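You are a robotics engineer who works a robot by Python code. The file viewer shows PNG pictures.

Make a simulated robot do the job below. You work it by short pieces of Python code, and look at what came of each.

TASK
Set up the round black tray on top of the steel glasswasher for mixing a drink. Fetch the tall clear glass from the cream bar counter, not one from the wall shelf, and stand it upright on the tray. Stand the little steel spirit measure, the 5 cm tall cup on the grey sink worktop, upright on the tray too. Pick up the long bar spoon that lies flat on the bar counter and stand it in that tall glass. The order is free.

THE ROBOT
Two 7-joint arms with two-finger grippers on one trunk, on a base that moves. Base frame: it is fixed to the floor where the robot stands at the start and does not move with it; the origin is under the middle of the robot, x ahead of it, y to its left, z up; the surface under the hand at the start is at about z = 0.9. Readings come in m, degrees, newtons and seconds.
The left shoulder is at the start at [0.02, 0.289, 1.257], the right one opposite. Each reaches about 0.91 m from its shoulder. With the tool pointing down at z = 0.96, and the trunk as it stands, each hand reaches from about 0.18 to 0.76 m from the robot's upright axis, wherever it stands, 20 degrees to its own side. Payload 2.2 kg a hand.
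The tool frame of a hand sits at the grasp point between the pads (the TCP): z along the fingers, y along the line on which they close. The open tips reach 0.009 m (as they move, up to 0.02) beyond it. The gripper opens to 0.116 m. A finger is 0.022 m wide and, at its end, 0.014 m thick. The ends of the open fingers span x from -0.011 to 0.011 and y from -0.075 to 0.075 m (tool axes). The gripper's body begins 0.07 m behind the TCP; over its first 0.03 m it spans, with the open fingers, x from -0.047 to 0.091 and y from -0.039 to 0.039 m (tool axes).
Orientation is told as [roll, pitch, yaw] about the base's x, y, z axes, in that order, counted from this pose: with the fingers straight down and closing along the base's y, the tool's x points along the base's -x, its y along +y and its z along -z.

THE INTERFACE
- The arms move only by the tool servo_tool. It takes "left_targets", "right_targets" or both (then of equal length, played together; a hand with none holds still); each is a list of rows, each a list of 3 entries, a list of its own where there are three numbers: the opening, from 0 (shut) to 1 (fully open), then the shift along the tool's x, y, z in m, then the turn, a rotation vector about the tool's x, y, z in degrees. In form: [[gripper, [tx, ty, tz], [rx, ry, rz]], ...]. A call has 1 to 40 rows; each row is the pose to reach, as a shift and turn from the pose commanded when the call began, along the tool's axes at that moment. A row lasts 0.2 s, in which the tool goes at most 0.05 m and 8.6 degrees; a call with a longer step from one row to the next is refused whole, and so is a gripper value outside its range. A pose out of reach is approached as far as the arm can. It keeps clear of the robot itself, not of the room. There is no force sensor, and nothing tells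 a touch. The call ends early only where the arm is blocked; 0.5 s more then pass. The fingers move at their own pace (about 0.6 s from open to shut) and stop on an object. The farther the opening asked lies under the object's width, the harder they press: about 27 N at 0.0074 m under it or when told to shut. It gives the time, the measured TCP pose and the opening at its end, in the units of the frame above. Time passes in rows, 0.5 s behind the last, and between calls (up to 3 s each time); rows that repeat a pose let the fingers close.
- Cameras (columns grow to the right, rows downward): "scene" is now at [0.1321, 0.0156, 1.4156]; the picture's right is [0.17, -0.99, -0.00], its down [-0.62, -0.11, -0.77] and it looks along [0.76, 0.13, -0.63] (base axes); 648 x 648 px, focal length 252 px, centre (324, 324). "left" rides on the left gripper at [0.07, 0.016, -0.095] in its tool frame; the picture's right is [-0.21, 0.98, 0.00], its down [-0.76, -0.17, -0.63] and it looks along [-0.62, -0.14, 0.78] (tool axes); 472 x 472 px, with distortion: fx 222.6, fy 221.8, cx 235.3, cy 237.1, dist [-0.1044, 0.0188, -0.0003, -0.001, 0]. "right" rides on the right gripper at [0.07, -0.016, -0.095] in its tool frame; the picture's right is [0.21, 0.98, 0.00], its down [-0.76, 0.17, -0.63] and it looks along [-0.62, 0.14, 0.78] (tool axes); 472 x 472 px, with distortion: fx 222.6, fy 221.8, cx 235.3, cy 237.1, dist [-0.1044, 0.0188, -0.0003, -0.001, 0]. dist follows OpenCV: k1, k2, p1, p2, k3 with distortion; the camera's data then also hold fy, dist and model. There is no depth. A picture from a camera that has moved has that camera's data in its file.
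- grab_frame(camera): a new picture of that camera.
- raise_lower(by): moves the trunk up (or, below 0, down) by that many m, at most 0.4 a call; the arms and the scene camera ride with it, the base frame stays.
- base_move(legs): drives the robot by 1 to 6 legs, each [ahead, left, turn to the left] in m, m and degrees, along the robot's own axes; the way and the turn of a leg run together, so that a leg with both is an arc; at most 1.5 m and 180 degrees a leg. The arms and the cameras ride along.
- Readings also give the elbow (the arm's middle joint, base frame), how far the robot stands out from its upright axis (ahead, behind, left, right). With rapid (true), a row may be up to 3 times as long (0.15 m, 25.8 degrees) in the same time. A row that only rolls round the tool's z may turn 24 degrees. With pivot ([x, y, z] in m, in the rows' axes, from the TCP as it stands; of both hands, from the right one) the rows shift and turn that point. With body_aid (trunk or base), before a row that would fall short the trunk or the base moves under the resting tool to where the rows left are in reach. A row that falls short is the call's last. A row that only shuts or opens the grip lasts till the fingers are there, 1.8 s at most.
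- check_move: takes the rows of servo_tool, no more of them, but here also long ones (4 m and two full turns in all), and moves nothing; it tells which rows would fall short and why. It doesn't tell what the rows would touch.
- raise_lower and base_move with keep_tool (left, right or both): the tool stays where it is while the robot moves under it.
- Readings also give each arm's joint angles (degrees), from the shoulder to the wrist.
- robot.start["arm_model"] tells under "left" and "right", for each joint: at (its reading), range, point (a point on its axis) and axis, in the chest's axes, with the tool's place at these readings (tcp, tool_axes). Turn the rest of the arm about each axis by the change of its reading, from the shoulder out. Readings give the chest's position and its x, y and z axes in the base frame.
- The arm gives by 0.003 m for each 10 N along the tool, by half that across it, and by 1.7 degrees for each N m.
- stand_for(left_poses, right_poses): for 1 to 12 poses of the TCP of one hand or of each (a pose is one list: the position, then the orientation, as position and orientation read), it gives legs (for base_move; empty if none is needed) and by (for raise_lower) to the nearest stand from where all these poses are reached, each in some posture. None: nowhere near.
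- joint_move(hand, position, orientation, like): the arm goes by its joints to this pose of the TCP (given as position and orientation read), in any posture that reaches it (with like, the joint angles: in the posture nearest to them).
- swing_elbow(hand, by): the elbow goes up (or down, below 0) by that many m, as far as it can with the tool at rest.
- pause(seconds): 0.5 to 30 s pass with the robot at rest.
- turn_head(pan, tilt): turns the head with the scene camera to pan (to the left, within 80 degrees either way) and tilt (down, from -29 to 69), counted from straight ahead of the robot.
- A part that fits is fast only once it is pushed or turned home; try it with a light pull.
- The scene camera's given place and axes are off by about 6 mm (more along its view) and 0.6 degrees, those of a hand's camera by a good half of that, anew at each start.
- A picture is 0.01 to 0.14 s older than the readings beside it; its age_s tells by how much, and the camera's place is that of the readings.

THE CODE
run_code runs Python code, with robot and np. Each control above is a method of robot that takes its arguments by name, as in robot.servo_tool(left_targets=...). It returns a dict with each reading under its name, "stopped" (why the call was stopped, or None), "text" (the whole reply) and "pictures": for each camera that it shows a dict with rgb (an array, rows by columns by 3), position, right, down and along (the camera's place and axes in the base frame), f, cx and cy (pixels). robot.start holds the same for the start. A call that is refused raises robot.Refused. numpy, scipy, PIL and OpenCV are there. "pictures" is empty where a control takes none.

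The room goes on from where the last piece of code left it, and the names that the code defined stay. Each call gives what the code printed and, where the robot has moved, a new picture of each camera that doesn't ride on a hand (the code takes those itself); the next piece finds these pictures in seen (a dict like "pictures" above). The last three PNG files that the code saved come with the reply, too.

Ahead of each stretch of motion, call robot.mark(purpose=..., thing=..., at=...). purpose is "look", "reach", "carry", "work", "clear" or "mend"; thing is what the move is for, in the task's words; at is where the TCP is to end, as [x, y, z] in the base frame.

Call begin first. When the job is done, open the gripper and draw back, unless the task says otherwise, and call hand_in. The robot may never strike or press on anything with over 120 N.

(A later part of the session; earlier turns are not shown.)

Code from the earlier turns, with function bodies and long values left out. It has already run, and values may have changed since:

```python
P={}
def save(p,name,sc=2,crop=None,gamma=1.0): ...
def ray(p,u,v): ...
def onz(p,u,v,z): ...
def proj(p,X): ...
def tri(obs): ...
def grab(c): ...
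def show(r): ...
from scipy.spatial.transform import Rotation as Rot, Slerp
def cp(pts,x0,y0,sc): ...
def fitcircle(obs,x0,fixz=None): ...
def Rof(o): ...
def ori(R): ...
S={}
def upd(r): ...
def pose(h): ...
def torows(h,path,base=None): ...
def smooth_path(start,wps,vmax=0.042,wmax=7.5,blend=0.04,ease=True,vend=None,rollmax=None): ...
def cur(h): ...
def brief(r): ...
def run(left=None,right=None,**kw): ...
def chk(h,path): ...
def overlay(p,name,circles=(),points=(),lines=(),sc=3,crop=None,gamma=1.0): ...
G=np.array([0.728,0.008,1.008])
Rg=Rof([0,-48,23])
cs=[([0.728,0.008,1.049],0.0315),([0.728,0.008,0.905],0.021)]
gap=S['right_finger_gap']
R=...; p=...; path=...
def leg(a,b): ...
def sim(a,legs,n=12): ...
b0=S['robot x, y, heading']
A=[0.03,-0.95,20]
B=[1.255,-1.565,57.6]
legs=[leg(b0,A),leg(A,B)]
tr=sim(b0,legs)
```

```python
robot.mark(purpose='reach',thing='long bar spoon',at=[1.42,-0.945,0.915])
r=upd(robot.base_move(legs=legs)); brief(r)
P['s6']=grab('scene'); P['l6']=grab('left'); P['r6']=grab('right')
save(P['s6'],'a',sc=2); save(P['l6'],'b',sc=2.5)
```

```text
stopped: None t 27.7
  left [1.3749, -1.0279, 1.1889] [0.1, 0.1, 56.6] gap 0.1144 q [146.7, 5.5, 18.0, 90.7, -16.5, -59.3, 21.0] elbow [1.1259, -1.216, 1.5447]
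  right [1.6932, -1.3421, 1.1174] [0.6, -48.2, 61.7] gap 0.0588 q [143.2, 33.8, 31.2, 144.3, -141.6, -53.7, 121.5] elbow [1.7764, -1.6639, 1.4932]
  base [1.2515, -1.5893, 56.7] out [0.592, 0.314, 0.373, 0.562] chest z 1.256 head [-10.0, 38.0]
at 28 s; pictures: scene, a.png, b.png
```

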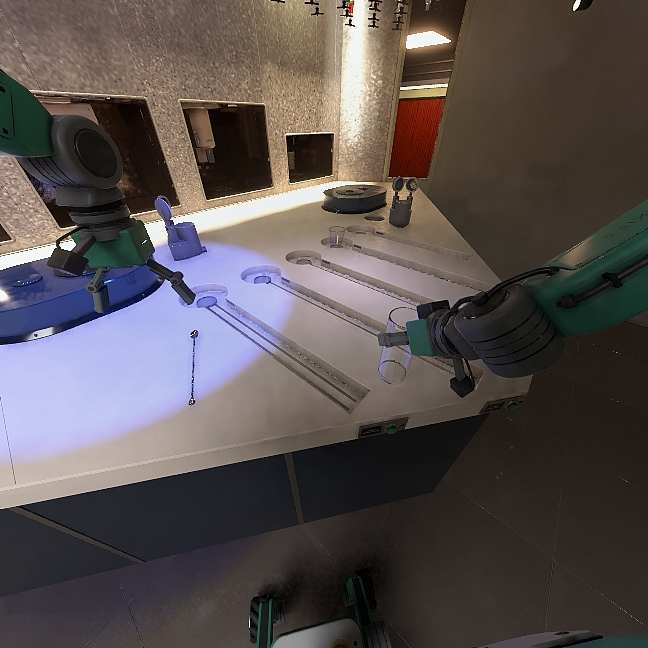

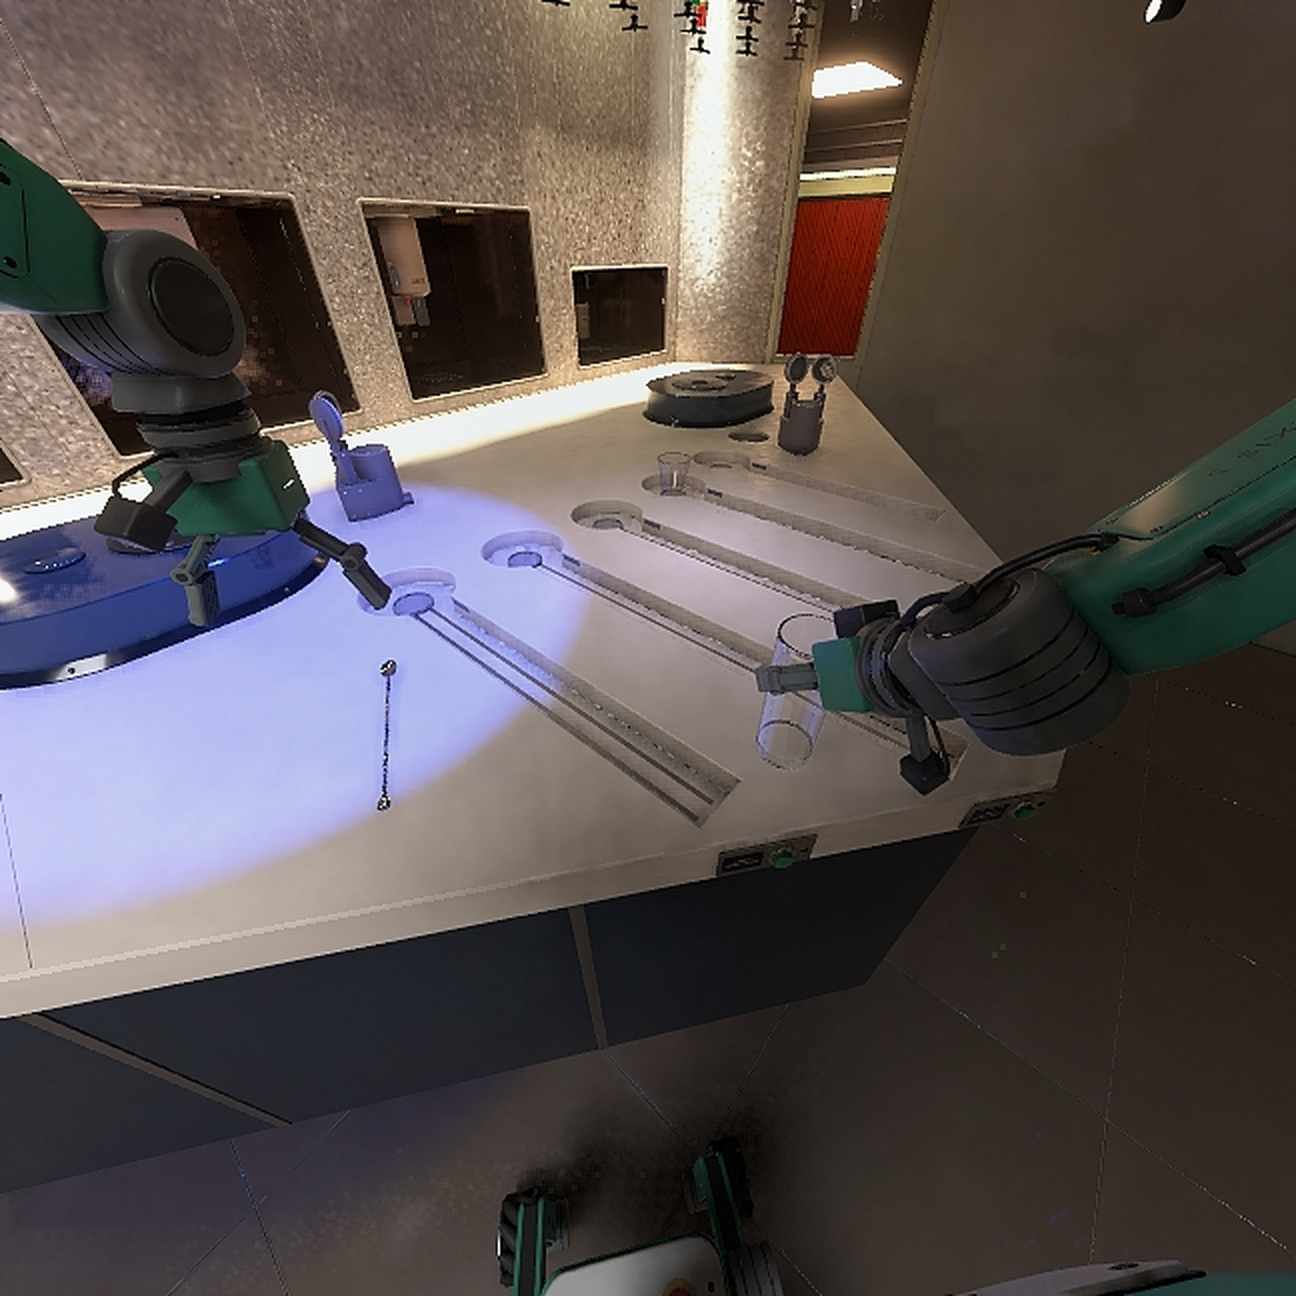

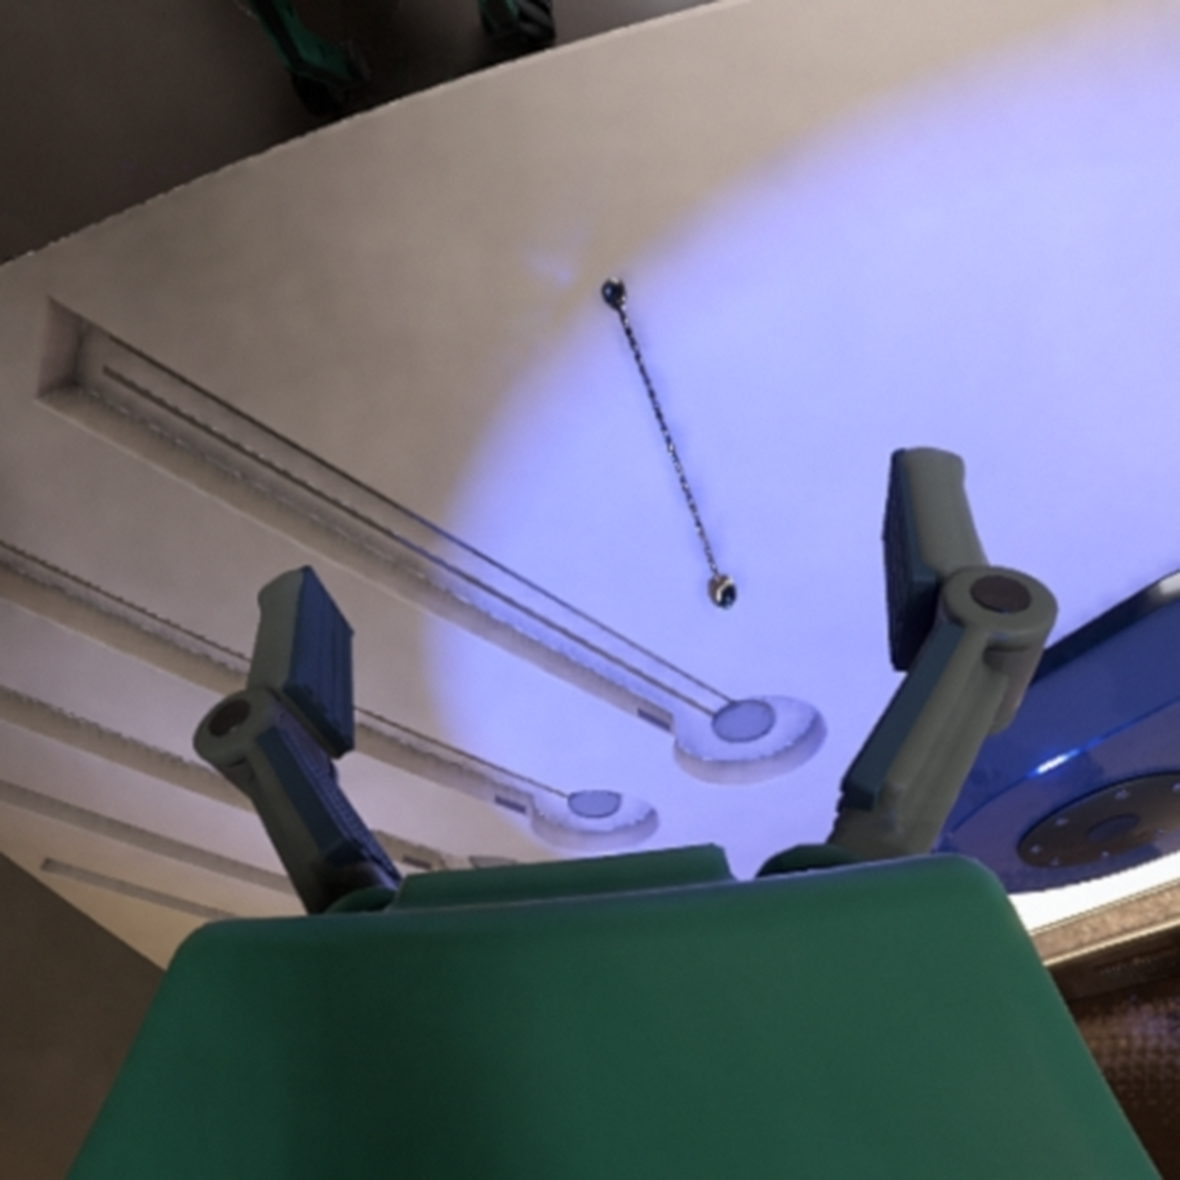

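```python
save(P['l6'],'a',sc=8,crop=(225,100,310,255))
save(P['s6'],'b',sc=12,crop=(175,322,215,412))
save(P['r6'],'c',sc=2.5)
print('near',tri([(P['l6'],613/2.5-.5,291/2.5-.5),(P['s6'],383/2-.5,803/2-.5)]))
print('far',tri([(P['l6'],722/2.5-.5,591/2.5-.5),(P['s6'],388/2-.5,668/2-.5)]))
for z in(0.905,): print(onz(P['l6'],613/2.5-.5,291/2.5-.5,z),onz(P['l6'],722/2.5-.5,591/2.5-.5,z),onz(P['s6'],383/2-.5,803/2-.5,z),onz(P['s6'],388/2-.5,668/2-.5,z))
```

```text
near (array([ 1.359 , -1.0238,  0.9143]), [0.0004, 0.0004])
far (array([ 1.4561, -0.7929,  0.9201]), [0.001, 0.001])
[ 1.3595 -1.0225  0.905 ] [ 1.4605 -0.7817  0.905 ] [ 1.3597 -1.0151  0.905 ] [ 1.4605 -0.7708  0.905 ]
at 28 s; pictures: a.png, b.png, c.png
```

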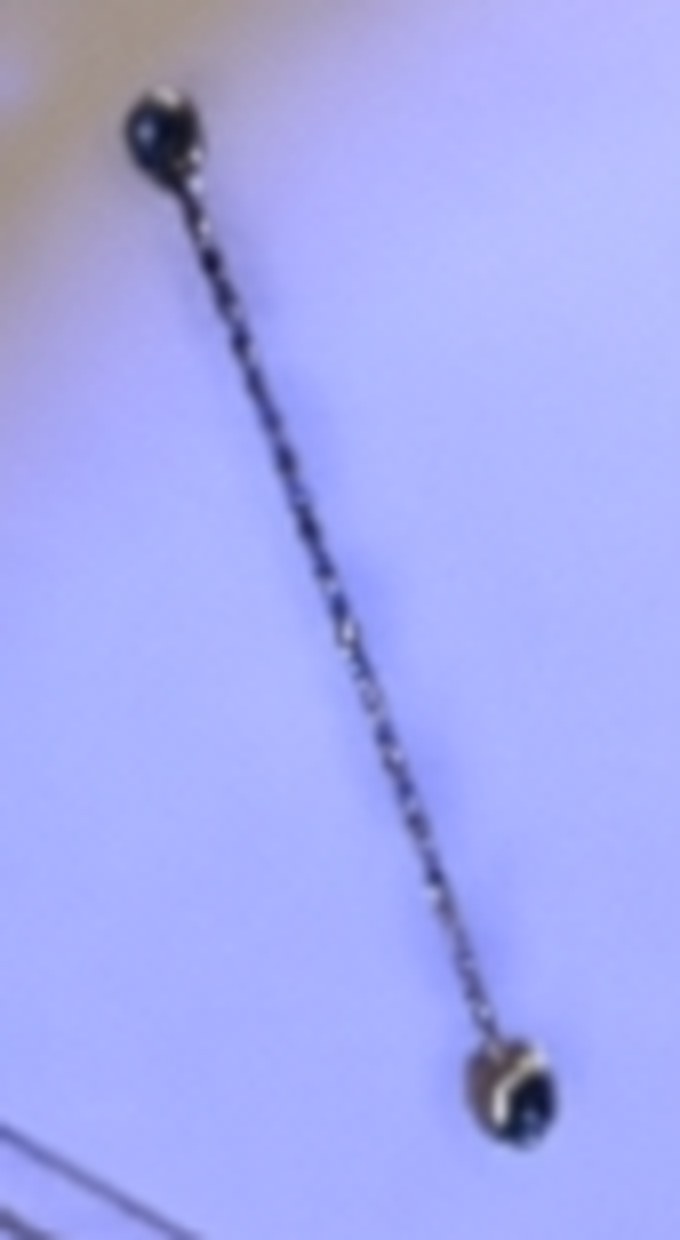

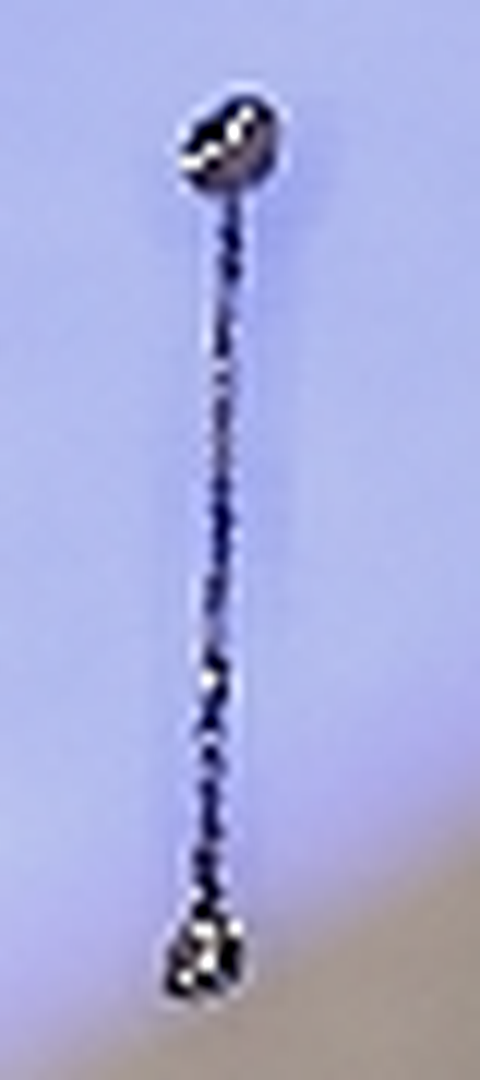

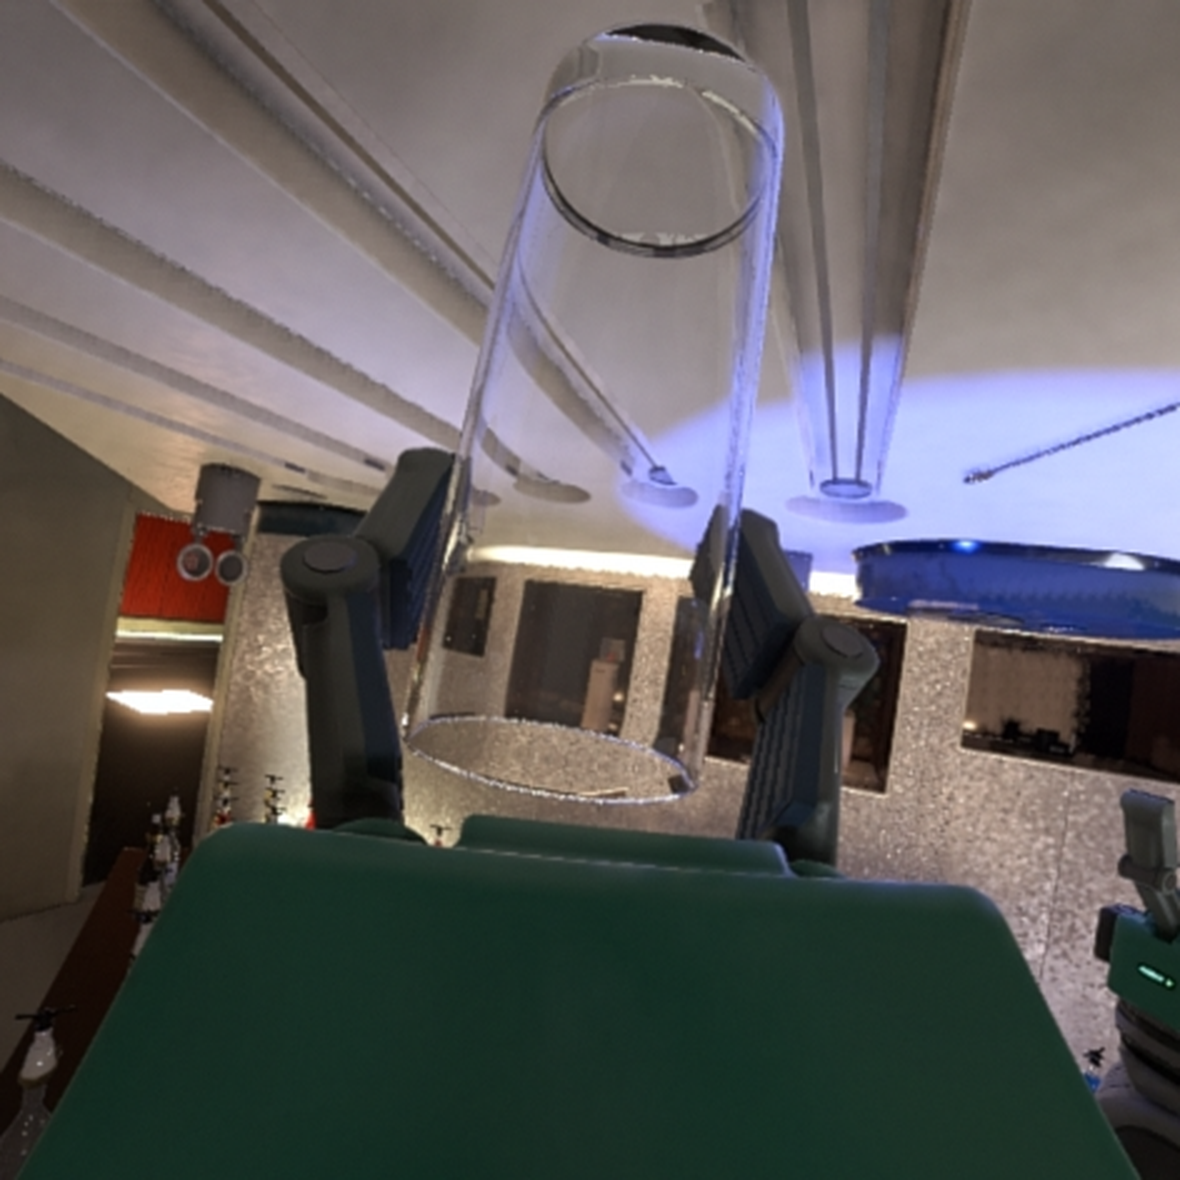

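```python
K=np.array([1.3595,-1.0225,0.906]); Bw=np.array([1.4605,-0.7817,0.905]); u=(Bw-K)/np.linalg.norm(Bw-K)
yaw=np.degrees(np.arctan2(u[1],u[0])); Gs=K+0.08*u; Rs=Rof([0,0,yaw]); print(yaw,Gs)
chk('left',[(0.3,[Gs[0],Gs[1],1.0],Rs),(0.3,[Gs[0],Gs[1],0.915],Rs)])
```

```text
67.24510724676166 [ 1.3904 -0.9487  0.9057]
every row is in reach
at 28 s; pictures: scene
```

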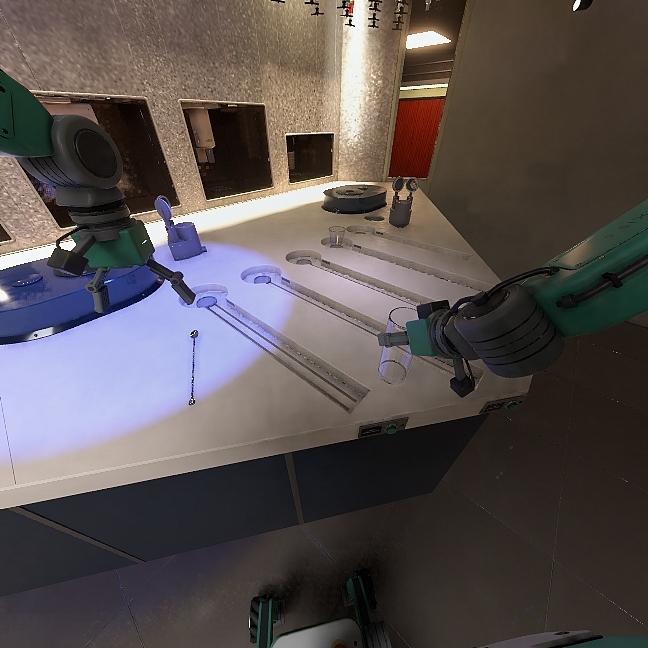

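```python
robot.mark(purpose='reach',thing='long bar spoon',at=[float(Gs[0]),float(Gs[1]),0.92])
path=smooth_path(cur('left'),[(0.5,np.array([Gs[0],Gs[1],1.05]),Rs),(0.3,np.array([Gs[0],Gs[1],0.98]),Rs)])
print(len(path)); run(left=path)
P['l7']=grab('left'); P['s7']=grab('scene'); P['r7']=grab('right')
overlay(P['l7'],'a',points=[K,Bw,Gs,S['left_position']],sc=2.7)
overlay(P['s7'],'b',points=[K,Bw,Gs,S['left_position']],sc=6,crop=(110,280,270,430))
```

```text
8
stopped: None t 30.2
  left [1.3878, -0.9485, 0.984] [-0.1, -0.1, 67.5] gap 0.0335 q [119.5, 2.5, 11.1, 75.8, -15.3, -44.8, 25.1] elbow [1.1991, -1.1343, 1.4086]
  right [1.6924, -1.342, 1.1178] [0.6, -48.2, 61.7] gap 0.0588 q [143.3, 34.2, 30.9, 144.4, -141.9, -53.7, 121.4] elbow [1.7811, -1.6666, 1.4883]
  base [1.2512, -1.5892, 56.7] out [0.665, 0.313, 0.356, 0.561] chest z 1.2551 head [-10.0, 38.0]
at 30 s; pictures: scene, a.png, b.png
```

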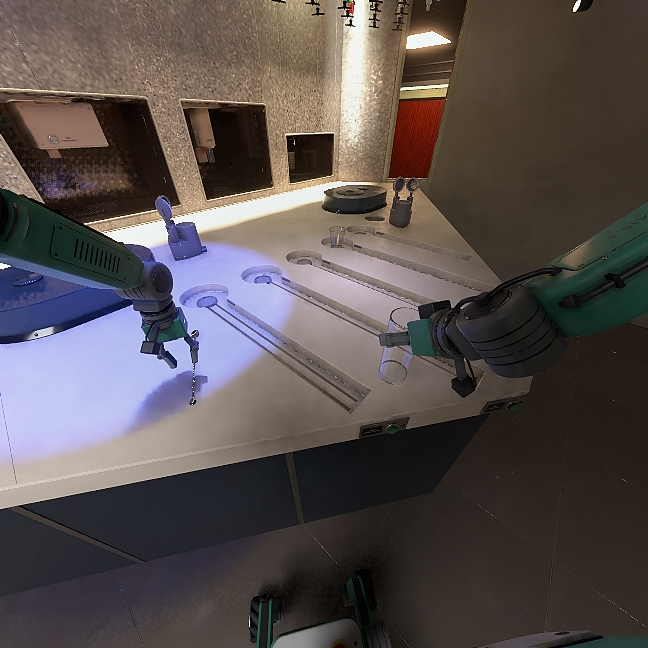

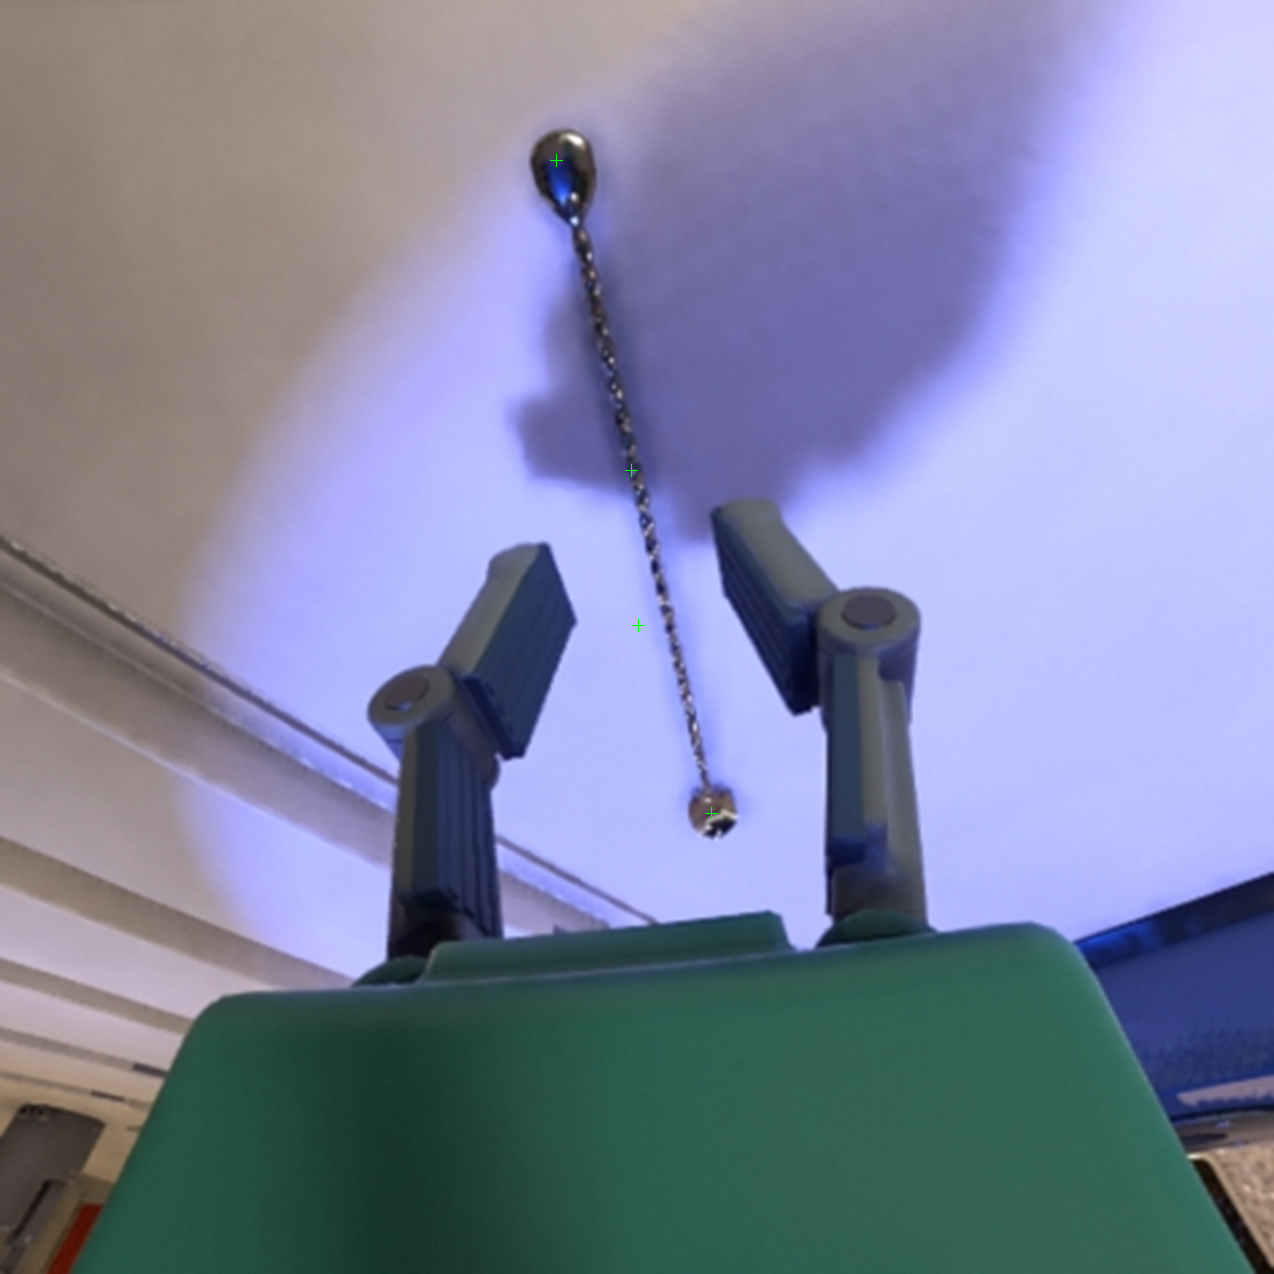

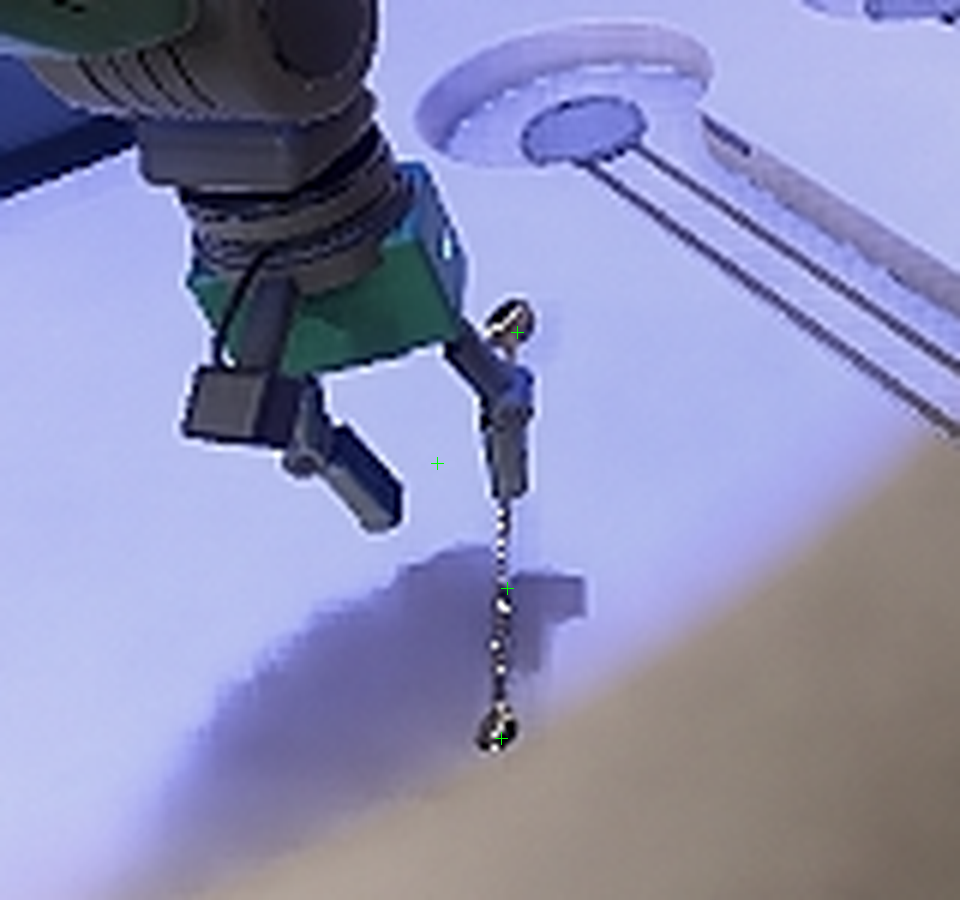

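```python
g=robot.grab_frame(camera='left'); print(g.keys()); print(g['text'][:600])
P['l8']=g['pictures']['left']; print(P['l8']['position'],P['l7']['position'])
save(P['l8'],'a',sc=8,crop=(170,170,300,320))
save(P['l8'],'b',sc=8,crop=(180,35,260,190))
c=lambda x,y,s:(x/s-.5,y/s-.5)
print('knob',tri([(P['l6'],*c(613,290,2.5)),(P['l7'],*c(563,163,2.7))]))
print('bowl',tri([(P['l6'],*c(722,591,2.5)),(P['l7'],*c(713,811,2.7))]))
def intool(h,p,u,v,axis,val):
    o,d=ray(p,u,v); t,R=pose(h); o=R.T@(o-t); d=R.T@d; return o+d*(val-o[axis])/d[axis]
for q in [(546,544),(712,513)]: print('tip',intool('left',P['l7'],*c(*q,2.7),0,0.011))
for q in [(576,621),(724,590)]: print('tip far',intool('left',P['l7'],*c(*q,2.7),0,-0.011))
```

```text
dict_keys(['stopped', 'text', 'taken', 'pictures'])
taken
[ 1.3463 -1.0081  1.0778] [ 1.3463 -1.0081  1.0778]
knob (array([ 1.3595, -1.0218,  0.8974]), [0.0004, 0.0004])
bowl (array([ 1.4609, -0.7794,  0.9025]), [0.0006, 0.0006])
tip [ 0.011  -0.018   0.0199]
tip [0.011  0.0181 0.0193]
tip far [-0.011  -0.0176  0.0204]
tip far [-0.011   0.0182  0.0223]
at 30 s; pictures: a.png, b.png
```

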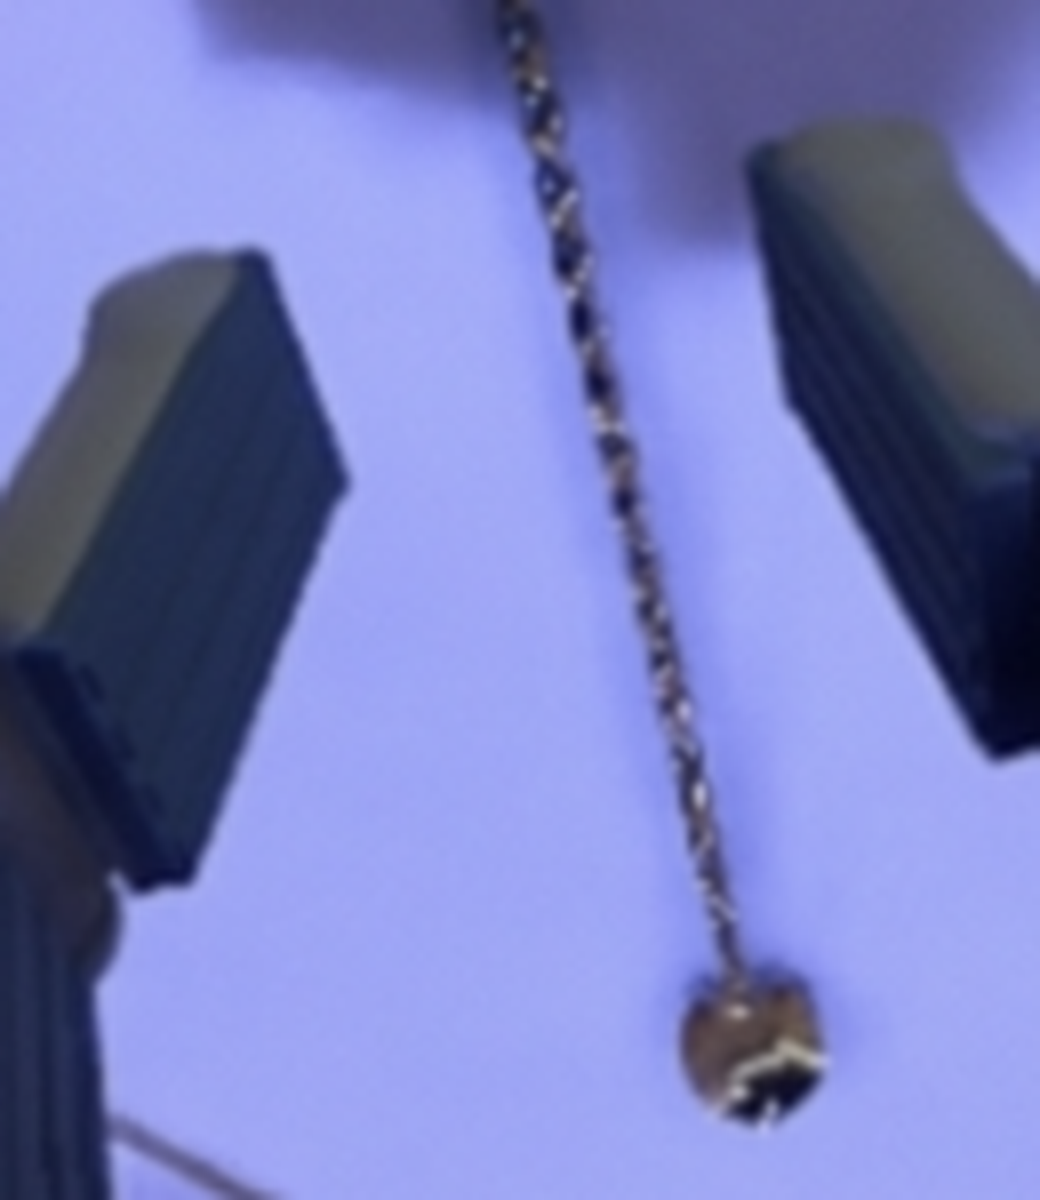

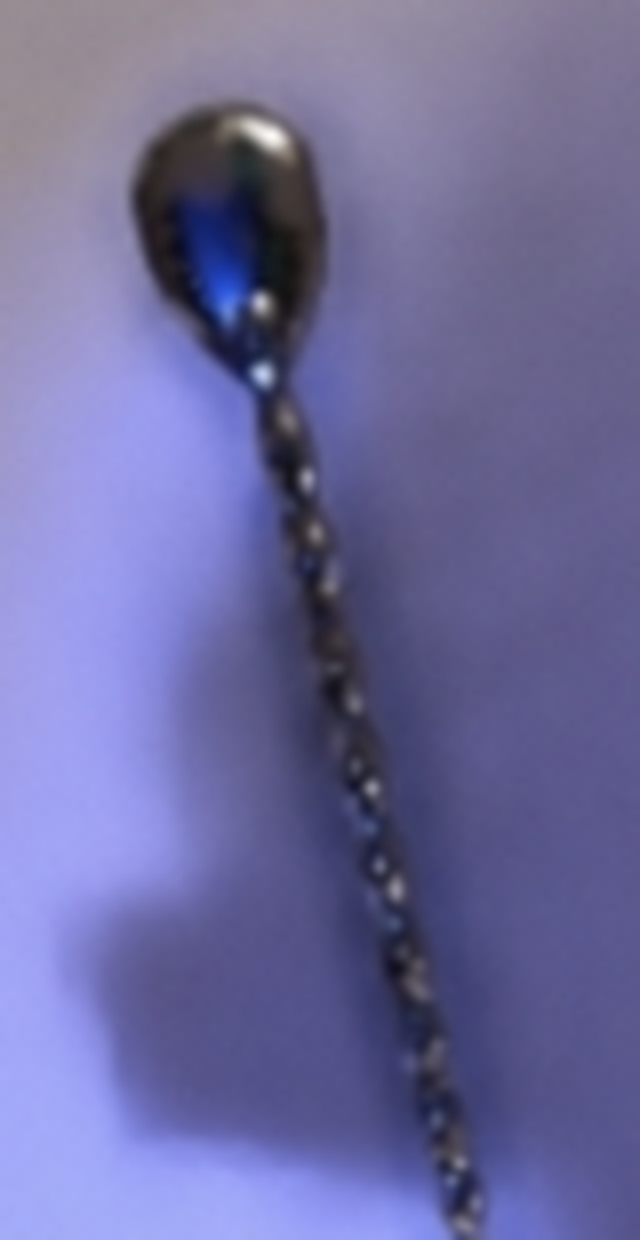

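```python
def camR(p): return np.stack([p['right'],p['down'],p['along']],1)
CAL={}
for h,k in(('left','l0'),('right','r0')):
    t=np.array(robot.start[h+'_position']);R=Rof(robot.start[h+'_orientation'])
    CAL[h]=(R.T@(P[k]['position']-t),R.T@camR(P[k])); print(h,CAL[h][0])
def tcp_from_cam(h,p):
    R=Rot.from_matrix(camR(p)@CAL[h][1].T).as_matrix(); return p['position']-R@CAL[h][0],R
def settle(h):
    p=grab(h); t,R=tcp_from_cam(h,p); S[h+'_position']=t.round(4).tolist(); S[h+'_orientation']=ori(R).round(2).tolist(); return p
P['l8']=settle('left'); print(S['left_position'],S['left_orientation'])
a=onz(P['l7'],*c(578,232,2.7),0.907); b=onz(P['l7'],*c(707,785,2.7),0.904); print(a,b)
u=(b-a)/np.linalg.norm(b-a); yaw=np.degrees(np.arctan2(u[1],u[0])); kn=onz(P['l7'],*c(558,128,2.7),0.908); bt=onz(P['l7'],*c(717,838,2.7),0.908)
print(yaw,kn,bt,np.linalg.norm(bt-kn))
Gs=a+u*((np.array(S['left_position'])-a)@u); print(Gs,(Gs-kn)@u,(bt-Gs)@u)
Rs=Rof([0,0,yaw]); T=np.array([Gs[0],Gs[1],0.9205])
path=smooth_path(cur('left'),[(0.3,T,Rs)],vmax=0.025); print(len(path)); run(left=path)
P['l9']=settle('left'); print(S['left_position'],S['left_orientation']); P['s9']=grab('scene')
overlay(P['l9'],'a',points=[a,b,Gs,kn,bt],sc=2.7)
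overlay(P['s9'],'b',points=[Gs],sc=9,crop=(130,310,240,420))
```

```text
left [ 0.0711  0.0157 -0.0955]
right [ 0.0702 -0.0156 -0.0948]
[1.3885, -0.948, 0.9827] [-0.08, -0.33, 67.38]
[ 1.3644 -1.0076  0.907 ] [ 1.4512 -0.8009  0.904 ]
67.2280955866333 [ 1.355  -1.0269  0.908 ] [ 1.4671 -0.7644  0.908 ] 0.28543871702158174
[ 1.3889 -0.9493  0.9062] 0.08474260570641877 0.20066531861531325
5
stopped: None t 31.6
  left [1.3897, -0.9516, 0.9216] [0.1, 0.2, 67.1] gap 0.0335 q [112.1, 2.3, 11.4, 72.6, -17.5, -41.2, 26.0] elbow [1.209, -1.1213, 1.3651]
  right [1.6923, -1.3423, 1.1181] [0.6, -48.2, 61.7] gap 0.0588 q [143.6, 34.2, 30.9, 144.5, -141.7, -53.5, 121.3] elbow [1.781, -1.6663, 1.4895]
  base [1.2512, -1.5892, 56.7] out [0.666, 0.313, 0.355, 0.561] chest z 1.2553 head [-10.0, 38.0]
[1.3881, -0.9494, 0.9198] [0.14, -0.01, 66.95]
at 32 s; pictures: scene, a.png, b.png
```

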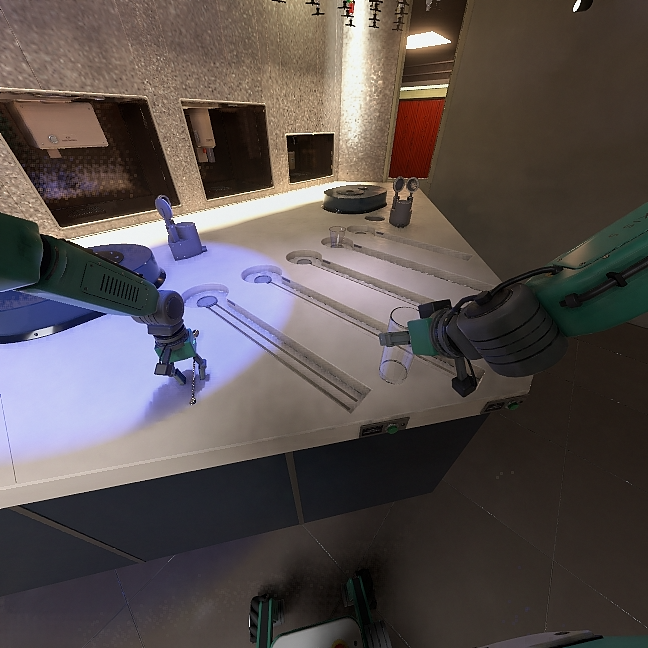

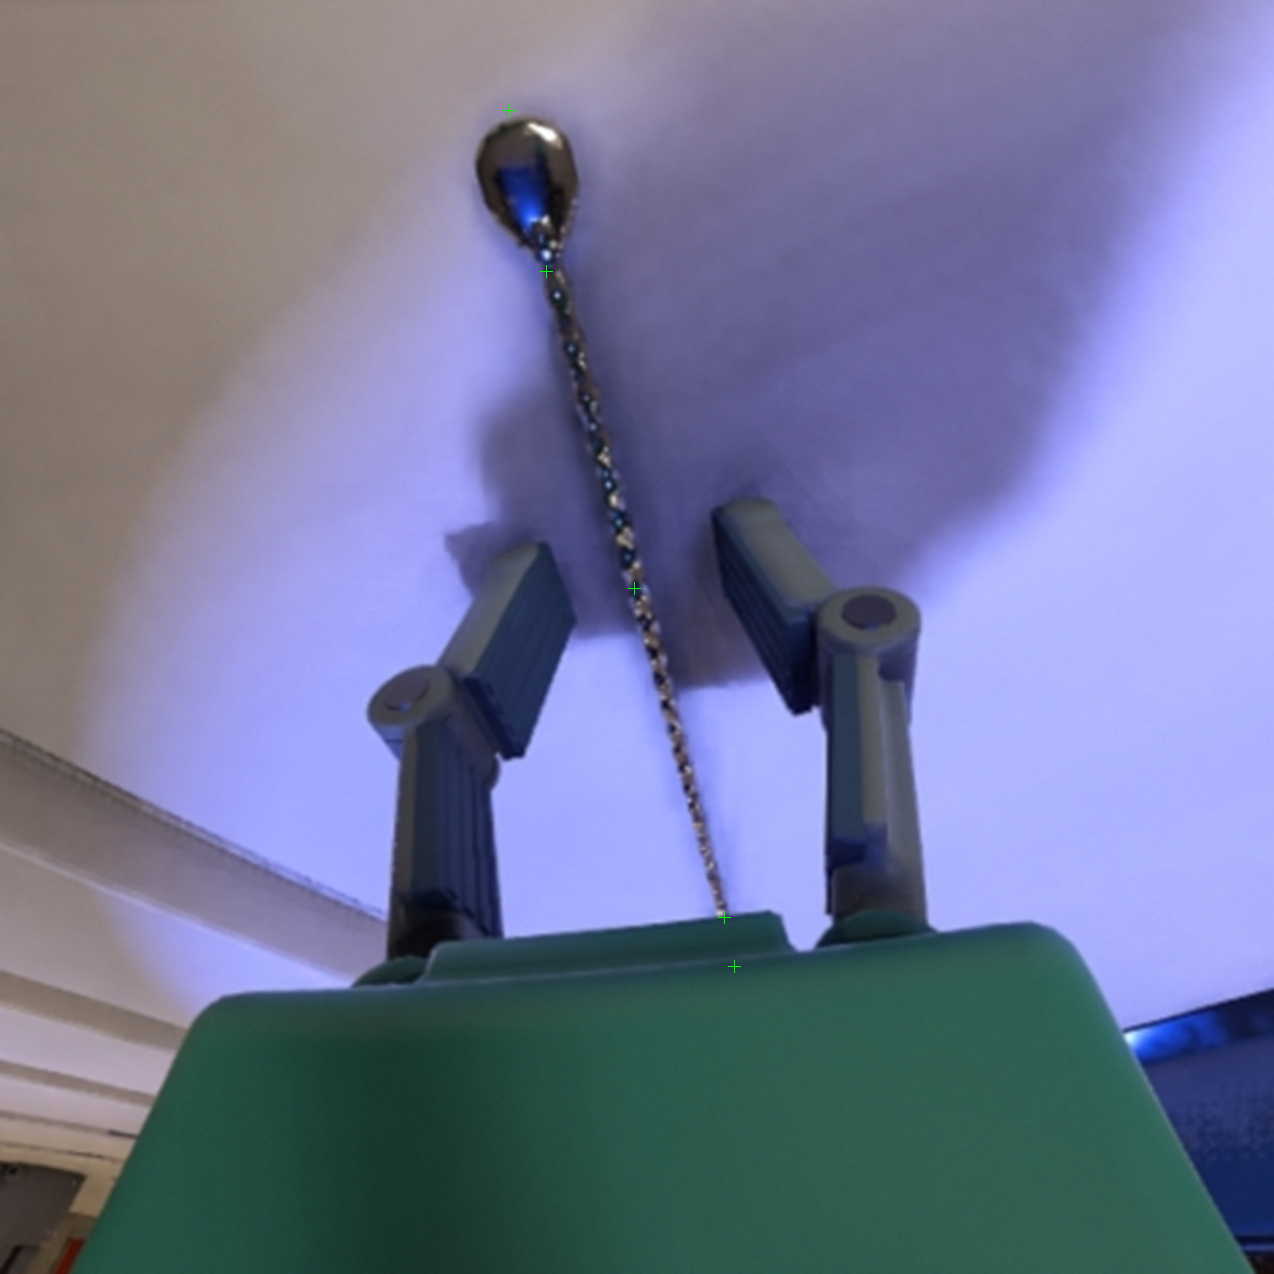

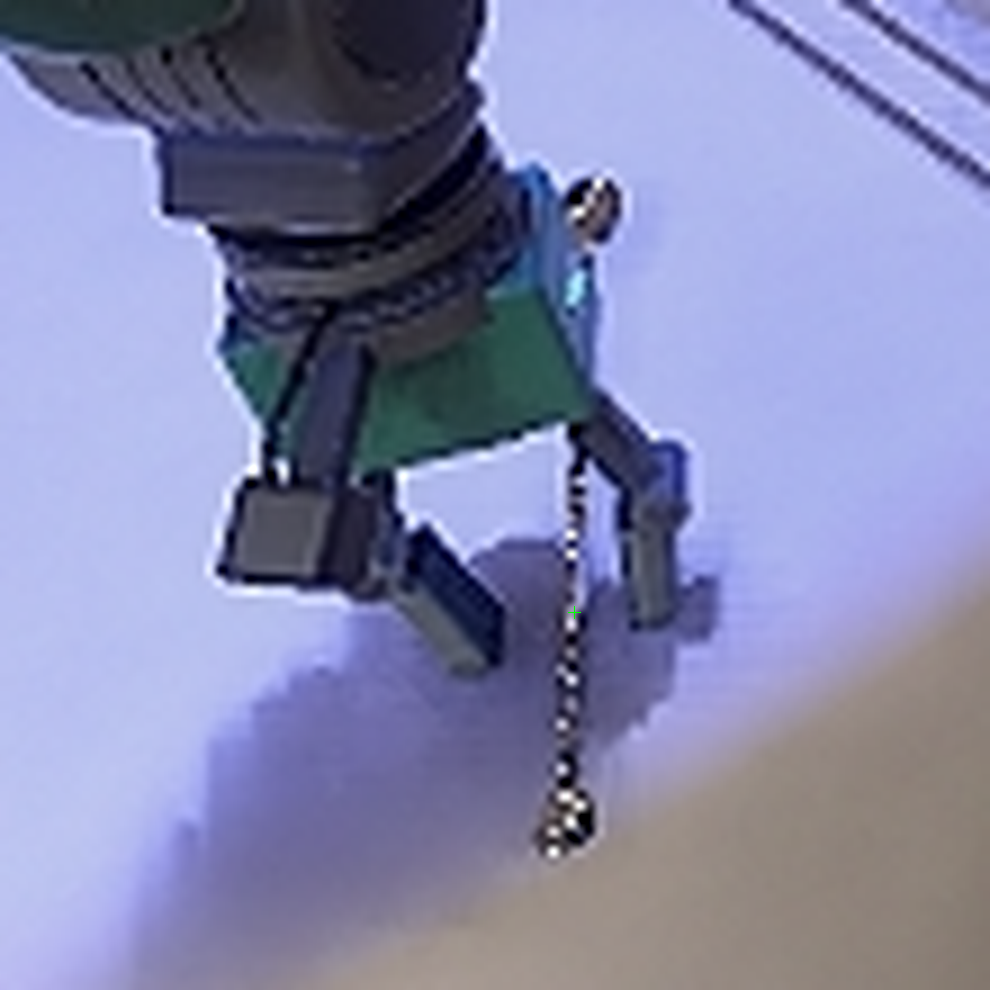

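```python
p,R=pose('left')
run(left=[(0.0,p,R)])
P['l10']=settle('left'); print(S['left_position'],S['left_orientation'])
save(P['l10'],'a',sc=2.5)
if 0.0005<S['left_finger_gap']<0.007:
    p,R=pose('left')
    th=np.radians(S['robot x, y, heading'][2]); fw=np.array([np.cos(th),np.sin(th),0])
    T=p+[0,0,0.17]-0.12*fw
    robot.mark(purpose='carry',thing='long bar spoon',at=T.tolist())
    path=smooth_path(cur('left'),[(0,p+[0,0,0.07],R),(0,T,R)],vmax=0.035); print(len(path)); run(left=path)
    P['l11']=settle('left'); save(P['l11'],'b',sc=2.5)
```

```text
stopped: None t 32.4
  left [1.3885, -0.9505, 0.9204] [0.2, 0.3, 67.1] gap 0.0021 q [112.1, 2.3, 11.4, 72.8, -17.5, -41.2, 26.1] elbow [1.2096, -1.1194, 1.3664]
  right [1.6924, -1.3421, 1.1178] [0.6, -48.2, 61.7] gap 0.0588 q [143.5, 34.2, 30.9, 144.4, -141.7, -53.5, 121.3] elbow [1.781, -1.6663, 1.4895]
  base [1.2512, -1.5892, 56.7] out [0.666, 0.313, 0.355, 0.561] chest z 1.2553 head [-10.0, 38.0]
[1.3874, -0.9496, 0.9192] [0.21, 0.05, 66.97]
9
stopped: None t 34.8
  left [1.3233, -1.0526, 1.0885] [0.1, 0.3, 67.1] gap 0.0021 q [144.8, 4.2, 11.2, 106.5, -15.2, -40.5, 29.0] elbow [1.1388, -1.2076, 1.5364]
  right [1.6924, -1.342, 1.1177] [0.6, -48.2, 61.7] gap 0.0588 q [143.5, 34.2, 30.8, 144.3, -141.7, -53.4, 121.2] elbow [1.7789, -1.6656, 1.4869]
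  base [1.2511, -1.5893, 56.7] out [0.546, 0.313, 0.365, 0.561] chest z 1.2553 head [-10.0, 38.0]
at 35 s; pictures: scene, a.png, b.png
```

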